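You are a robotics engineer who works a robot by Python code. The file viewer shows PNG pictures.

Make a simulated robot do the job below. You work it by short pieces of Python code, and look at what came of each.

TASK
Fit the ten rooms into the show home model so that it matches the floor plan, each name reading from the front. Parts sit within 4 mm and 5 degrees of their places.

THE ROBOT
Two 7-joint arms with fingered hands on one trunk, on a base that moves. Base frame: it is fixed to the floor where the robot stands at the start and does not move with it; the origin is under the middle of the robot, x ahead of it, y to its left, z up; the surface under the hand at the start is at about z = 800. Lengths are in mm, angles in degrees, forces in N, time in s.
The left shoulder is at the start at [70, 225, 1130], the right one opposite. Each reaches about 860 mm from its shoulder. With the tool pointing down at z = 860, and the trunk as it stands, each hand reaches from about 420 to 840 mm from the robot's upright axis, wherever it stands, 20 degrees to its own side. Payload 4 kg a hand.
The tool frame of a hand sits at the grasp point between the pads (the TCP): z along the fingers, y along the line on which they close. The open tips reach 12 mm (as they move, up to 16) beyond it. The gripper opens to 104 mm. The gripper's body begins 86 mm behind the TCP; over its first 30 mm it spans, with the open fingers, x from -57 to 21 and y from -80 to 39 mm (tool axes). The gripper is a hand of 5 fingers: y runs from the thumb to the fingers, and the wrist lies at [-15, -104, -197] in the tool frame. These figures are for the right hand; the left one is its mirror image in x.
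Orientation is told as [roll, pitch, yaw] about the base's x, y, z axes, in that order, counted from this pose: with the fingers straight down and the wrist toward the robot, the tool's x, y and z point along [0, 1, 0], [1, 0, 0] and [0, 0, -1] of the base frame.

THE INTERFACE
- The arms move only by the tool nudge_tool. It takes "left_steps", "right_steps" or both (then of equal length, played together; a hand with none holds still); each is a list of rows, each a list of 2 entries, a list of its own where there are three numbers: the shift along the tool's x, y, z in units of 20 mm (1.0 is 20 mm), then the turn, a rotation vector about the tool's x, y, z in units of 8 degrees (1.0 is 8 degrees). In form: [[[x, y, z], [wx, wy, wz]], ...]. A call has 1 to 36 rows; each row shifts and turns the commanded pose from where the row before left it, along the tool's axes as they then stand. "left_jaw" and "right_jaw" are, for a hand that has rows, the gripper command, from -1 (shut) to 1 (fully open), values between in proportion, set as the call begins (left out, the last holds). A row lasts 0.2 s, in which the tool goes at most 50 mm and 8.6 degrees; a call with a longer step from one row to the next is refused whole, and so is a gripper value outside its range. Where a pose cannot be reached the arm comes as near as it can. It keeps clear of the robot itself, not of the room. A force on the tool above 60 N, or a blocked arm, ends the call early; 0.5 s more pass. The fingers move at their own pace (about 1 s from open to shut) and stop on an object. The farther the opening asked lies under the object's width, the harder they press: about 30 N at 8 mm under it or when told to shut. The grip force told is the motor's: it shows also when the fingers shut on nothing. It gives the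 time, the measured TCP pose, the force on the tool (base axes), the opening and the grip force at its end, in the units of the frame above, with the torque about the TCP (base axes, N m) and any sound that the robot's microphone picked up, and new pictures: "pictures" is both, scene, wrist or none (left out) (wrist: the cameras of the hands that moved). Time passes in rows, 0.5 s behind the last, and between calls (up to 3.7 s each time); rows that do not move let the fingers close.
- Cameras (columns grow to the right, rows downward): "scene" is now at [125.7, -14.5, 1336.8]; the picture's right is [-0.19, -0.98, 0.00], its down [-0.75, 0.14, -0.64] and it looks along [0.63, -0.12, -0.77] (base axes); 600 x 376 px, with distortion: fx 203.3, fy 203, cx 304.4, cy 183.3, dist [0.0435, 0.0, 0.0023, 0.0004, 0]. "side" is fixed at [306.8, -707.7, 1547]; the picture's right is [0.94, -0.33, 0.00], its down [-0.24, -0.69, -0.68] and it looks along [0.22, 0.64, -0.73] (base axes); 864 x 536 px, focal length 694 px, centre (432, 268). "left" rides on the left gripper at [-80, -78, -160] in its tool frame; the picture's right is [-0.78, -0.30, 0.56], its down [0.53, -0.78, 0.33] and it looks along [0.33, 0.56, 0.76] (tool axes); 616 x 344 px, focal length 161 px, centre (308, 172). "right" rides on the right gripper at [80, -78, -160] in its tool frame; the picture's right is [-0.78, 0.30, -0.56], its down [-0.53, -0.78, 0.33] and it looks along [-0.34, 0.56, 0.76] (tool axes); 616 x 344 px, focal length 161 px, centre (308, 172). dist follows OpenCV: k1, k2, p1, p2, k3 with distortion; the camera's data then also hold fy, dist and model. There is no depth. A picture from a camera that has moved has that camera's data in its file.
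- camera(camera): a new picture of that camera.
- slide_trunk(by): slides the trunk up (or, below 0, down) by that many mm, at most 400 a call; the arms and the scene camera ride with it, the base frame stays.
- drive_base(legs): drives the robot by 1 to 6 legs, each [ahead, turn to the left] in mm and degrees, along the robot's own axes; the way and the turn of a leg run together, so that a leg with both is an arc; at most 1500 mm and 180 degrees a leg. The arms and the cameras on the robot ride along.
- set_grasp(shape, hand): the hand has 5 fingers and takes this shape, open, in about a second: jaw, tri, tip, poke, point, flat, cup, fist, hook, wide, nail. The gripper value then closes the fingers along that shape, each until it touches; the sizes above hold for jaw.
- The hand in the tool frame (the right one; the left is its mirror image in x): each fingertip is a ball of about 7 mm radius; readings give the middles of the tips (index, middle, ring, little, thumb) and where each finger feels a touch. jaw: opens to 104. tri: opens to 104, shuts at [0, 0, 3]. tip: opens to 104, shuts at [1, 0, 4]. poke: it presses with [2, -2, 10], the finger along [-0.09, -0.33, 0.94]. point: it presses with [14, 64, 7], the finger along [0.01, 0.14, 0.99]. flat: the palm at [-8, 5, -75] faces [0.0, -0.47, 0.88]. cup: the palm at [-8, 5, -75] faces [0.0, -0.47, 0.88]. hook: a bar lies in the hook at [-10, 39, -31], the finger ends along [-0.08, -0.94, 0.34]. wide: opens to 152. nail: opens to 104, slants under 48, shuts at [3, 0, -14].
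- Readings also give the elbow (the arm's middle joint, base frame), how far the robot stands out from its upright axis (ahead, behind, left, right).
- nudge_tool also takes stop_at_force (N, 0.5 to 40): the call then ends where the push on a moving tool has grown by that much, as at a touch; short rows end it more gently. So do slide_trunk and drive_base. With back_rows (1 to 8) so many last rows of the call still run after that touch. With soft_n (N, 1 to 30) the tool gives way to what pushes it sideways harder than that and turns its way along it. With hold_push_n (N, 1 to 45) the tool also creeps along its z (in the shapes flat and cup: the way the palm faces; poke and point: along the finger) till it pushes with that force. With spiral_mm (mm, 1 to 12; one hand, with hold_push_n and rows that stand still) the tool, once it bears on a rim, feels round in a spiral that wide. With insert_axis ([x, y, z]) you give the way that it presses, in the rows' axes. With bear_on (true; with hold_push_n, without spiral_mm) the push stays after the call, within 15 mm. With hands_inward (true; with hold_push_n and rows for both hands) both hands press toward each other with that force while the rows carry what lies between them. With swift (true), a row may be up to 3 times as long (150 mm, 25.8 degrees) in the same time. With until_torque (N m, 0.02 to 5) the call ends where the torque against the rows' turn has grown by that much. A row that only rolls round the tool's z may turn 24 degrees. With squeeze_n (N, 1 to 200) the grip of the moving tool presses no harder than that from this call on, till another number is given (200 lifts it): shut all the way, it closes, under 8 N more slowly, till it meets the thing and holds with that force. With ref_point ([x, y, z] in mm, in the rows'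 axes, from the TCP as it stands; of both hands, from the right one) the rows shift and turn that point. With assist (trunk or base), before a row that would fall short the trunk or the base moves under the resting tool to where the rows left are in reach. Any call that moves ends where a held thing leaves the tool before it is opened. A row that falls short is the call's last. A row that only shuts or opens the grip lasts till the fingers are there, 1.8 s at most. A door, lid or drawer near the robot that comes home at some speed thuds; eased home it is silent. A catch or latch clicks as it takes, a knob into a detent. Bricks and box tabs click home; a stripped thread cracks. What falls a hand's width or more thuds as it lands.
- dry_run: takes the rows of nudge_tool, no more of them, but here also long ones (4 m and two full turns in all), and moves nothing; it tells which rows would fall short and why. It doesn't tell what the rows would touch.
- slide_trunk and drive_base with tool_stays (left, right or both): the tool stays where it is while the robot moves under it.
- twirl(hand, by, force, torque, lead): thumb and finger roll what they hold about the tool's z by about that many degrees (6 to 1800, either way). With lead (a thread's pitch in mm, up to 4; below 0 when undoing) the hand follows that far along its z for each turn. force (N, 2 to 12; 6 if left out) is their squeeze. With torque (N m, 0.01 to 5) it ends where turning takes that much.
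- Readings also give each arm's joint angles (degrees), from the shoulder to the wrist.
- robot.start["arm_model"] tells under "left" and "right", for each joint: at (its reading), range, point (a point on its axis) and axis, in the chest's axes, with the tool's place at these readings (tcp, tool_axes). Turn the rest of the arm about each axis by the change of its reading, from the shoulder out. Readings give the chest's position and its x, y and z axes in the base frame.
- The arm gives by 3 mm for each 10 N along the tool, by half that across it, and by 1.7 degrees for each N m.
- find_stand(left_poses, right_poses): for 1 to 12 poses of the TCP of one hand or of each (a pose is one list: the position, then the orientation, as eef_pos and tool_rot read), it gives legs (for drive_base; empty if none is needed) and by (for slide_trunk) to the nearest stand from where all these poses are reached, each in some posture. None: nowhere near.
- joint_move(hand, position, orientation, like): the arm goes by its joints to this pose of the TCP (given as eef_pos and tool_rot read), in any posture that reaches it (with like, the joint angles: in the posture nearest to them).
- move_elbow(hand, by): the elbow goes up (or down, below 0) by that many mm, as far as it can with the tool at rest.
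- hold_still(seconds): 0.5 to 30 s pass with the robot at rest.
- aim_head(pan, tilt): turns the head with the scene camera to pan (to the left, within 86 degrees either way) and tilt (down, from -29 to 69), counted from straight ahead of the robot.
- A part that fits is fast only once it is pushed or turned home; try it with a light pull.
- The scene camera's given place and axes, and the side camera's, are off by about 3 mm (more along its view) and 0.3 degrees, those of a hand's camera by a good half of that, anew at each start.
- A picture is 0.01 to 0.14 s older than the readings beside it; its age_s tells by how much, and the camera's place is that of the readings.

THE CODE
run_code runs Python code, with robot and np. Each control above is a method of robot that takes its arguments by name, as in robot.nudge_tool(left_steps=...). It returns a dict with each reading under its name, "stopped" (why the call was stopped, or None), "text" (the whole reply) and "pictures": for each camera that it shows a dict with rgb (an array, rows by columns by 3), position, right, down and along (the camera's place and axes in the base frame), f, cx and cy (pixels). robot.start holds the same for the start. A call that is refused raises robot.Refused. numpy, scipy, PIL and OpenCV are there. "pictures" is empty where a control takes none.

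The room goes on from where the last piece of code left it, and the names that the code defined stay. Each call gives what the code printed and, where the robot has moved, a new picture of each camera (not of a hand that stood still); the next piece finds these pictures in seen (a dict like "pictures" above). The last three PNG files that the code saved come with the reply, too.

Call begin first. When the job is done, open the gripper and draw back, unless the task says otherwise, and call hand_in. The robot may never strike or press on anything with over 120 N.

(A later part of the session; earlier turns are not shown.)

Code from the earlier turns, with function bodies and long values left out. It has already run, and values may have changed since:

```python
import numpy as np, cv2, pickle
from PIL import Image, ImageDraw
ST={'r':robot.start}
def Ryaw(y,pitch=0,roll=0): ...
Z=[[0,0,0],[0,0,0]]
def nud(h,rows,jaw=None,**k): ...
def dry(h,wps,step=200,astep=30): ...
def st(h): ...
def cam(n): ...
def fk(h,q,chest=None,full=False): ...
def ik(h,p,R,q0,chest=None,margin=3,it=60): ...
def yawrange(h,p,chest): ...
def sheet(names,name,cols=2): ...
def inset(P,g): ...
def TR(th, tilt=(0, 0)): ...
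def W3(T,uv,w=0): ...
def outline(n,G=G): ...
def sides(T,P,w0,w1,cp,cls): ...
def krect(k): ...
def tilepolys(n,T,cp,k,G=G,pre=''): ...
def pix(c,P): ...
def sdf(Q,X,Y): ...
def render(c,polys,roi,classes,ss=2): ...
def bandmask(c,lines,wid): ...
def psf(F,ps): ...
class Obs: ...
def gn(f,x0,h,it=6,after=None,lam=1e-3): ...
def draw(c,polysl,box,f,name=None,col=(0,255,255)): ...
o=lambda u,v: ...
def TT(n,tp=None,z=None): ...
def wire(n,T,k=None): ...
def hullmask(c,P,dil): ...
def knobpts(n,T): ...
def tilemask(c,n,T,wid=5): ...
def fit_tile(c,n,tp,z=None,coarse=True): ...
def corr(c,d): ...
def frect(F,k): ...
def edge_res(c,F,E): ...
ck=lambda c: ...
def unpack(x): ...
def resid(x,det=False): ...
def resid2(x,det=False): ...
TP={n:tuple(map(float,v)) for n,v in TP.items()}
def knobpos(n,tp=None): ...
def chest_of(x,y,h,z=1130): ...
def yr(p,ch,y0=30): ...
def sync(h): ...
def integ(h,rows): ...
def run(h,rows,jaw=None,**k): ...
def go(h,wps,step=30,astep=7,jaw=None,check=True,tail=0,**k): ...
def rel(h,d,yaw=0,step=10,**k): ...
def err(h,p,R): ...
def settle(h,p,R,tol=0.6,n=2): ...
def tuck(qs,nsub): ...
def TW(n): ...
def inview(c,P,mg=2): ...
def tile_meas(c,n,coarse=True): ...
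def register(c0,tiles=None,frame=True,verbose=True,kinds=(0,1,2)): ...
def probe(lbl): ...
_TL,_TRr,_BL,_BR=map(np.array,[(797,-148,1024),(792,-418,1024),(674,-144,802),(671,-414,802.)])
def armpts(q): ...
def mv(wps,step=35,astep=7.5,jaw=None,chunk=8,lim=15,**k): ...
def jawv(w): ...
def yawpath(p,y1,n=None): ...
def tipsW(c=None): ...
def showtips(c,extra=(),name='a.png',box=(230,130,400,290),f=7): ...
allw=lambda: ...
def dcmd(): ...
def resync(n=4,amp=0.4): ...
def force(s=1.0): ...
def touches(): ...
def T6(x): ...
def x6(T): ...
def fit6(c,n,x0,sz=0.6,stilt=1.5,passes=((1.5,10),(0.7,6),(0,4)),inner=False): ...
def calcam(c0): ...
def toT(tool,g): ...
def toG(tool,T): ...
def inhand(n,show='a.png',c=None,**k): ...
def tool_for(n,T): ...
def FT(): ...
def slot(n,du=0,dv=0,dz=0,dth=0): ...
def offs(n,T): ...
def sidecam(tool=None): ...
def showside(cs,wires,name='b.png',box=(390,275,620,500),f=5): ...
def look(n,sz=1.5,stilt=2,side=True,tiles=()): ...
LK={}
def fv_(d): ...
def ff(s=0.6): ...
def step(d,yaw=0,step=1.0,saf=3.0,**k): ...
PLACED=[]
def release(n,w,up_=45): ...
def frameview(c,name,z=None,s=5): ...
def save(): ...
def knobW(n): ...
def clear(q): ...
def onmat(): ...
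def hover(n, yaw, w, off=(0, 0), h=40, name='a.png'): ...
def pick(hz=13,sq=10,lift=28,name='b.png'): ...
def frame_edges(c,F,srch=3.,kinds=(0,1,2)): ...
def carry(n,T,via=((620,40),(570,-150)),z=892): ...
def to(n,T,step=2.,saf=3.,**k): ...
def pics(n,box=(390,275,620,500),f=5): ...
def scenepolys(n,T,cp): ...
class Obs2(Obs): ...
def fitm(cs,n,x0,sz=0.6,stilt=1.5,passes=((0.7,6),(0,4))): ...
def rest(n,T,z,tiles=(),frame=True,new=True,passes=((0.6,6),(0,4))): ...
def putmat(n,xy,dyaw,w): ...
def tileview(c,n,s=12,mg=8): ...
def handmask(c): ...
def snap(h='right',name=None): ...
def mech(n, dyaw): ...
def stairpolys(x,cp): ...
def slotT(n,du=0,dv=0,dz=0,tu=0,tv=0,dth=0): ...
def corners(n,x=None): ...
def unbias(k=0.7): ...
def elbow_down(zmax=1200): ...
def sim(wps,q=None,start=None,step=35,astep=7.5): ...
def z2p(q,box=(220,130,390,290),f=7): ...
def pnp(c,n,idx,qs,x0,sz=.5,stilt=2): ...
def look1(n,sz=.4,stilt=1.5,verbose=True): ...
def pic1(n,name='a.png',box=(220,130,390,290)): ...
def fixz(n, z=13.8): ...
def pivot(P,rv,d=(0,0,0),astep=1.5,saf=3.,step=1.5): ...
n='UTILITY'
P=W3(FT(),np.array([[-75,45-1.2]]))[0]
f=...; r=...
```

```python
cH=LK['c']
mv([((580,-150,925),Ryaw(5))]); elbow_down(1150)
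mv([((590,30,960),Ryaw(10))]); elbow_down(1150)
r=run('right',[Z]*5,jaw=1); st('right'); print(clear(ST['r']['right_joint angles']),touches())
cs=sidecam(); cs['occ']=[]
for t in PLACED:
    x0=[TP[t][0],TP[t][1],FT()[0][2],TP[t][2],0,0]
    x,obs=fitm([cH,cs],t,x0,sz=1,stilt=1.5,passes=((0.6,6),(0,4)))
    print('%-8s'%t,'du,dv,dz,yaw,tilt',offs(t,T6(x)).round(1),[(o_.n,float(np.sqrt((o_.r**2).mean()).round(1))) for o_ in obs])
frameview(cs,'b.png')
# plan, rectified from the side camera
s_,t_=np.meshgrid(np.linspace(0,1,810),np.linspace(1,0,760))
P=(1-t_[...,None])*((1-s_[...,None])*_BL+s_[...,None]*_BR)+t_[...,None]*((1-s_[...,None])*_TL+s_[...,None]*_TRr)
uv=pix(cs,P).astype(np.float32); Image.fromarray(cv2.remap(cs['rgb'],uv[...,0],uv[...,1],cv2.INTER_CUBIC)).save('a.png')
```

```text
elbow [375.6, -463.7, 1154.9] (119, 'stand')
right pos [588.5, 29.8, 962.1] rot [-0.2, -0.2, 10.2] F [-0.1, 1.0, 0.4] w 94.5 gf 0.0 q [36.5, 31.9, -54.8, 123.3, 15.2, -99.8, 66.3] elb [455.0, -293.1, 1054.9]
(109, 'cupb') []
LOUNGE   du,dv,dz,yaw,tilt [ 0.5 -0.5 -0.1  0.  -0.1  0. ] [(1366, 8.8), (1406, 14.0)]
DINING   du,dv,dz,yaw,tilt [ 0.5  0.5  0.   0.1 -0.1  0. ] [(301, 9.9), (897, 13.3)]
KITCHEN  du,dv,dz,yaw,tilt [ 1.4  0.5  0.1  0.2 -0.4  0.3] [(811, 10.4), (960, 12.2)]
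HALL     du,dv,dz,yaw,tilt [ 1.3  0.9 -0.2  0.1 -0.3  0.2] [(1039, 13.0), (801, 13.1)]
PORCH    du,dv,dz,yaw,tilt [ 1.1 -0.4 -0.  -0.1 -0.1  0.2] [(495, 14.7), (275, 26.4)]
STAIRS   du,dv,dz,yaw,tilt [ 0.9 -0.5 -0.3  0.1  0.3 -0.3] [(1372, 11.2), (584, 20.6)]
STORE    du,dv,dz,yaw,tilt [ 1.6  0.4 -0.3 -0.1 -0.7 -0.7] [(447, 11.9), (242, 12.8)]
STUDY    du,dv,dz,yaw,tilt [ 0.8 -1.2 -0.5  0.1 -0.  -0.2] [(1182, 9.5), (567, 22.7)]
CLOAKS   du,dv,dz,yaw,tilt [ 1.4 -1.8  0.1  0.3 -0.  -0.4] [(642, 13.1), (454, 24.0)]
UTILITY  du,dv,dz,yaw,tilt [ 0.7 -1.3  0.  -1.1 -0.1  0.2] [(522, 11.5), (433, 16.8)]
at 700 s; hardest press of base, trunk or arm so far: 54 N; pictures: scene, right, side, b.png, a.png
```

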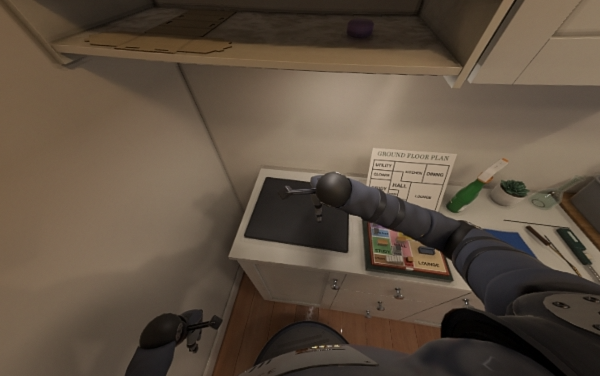

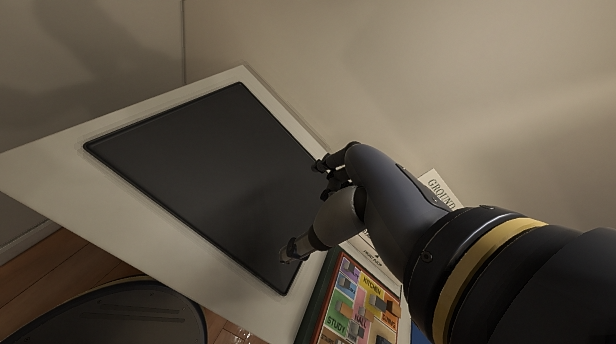

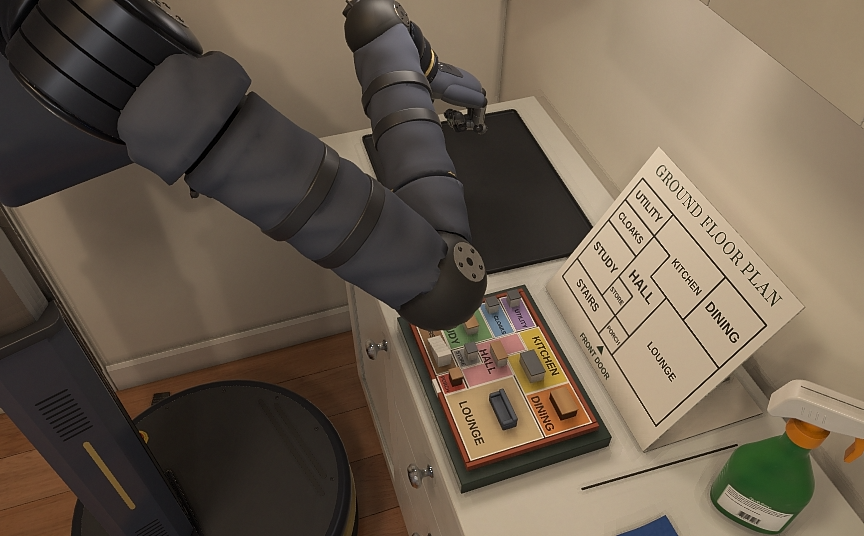

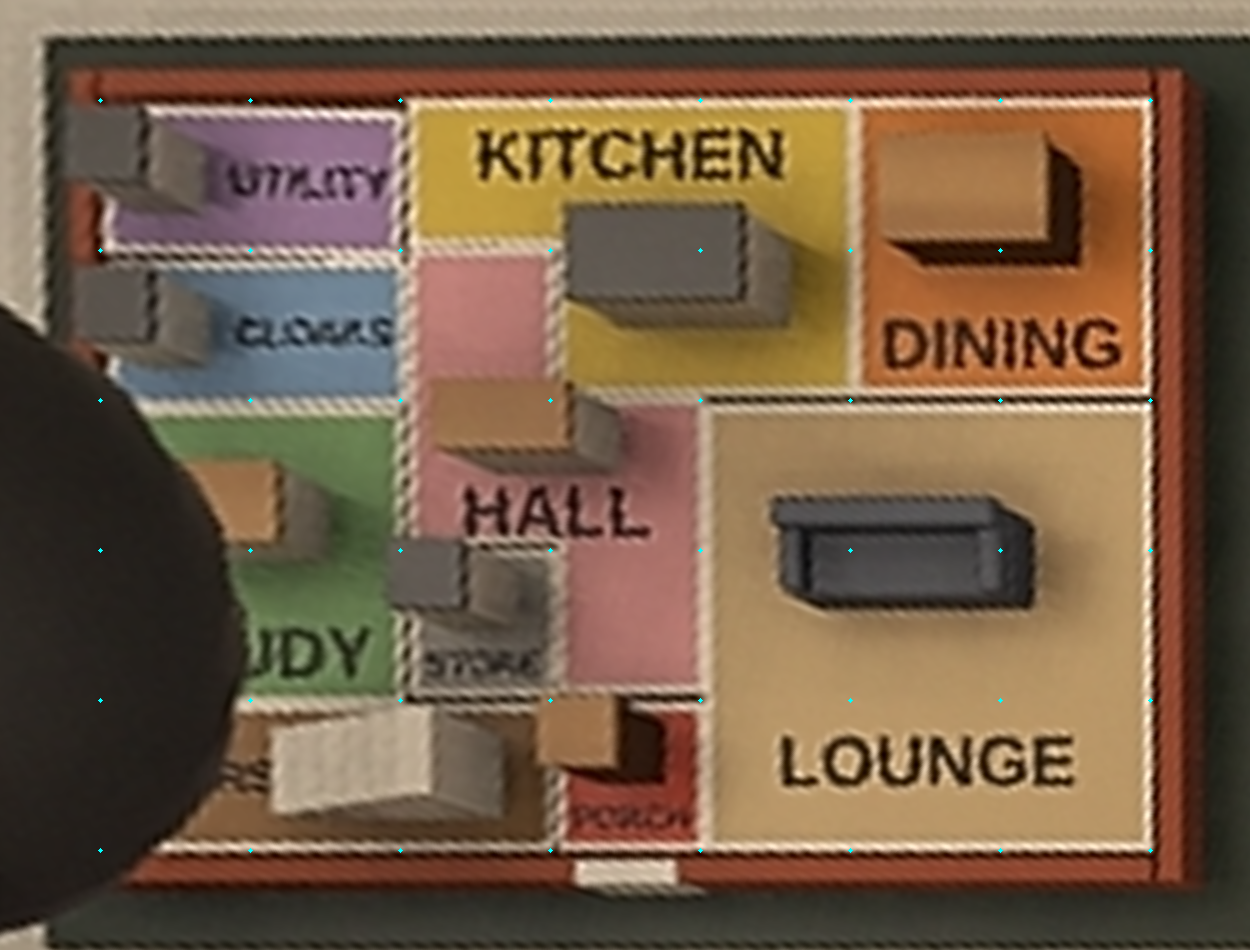

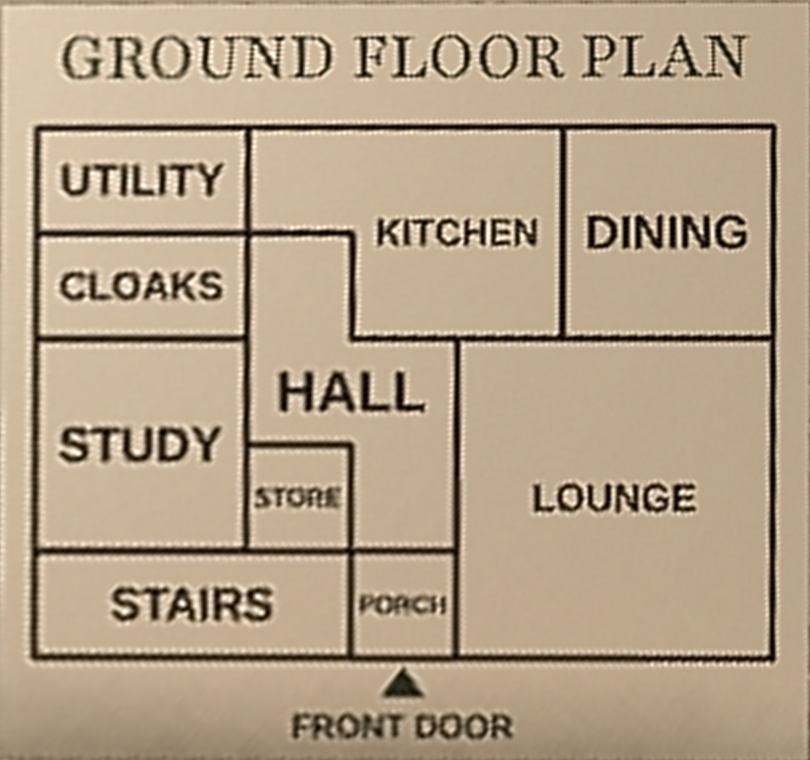

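Request:
hand_in()

```text
Handed in.
```

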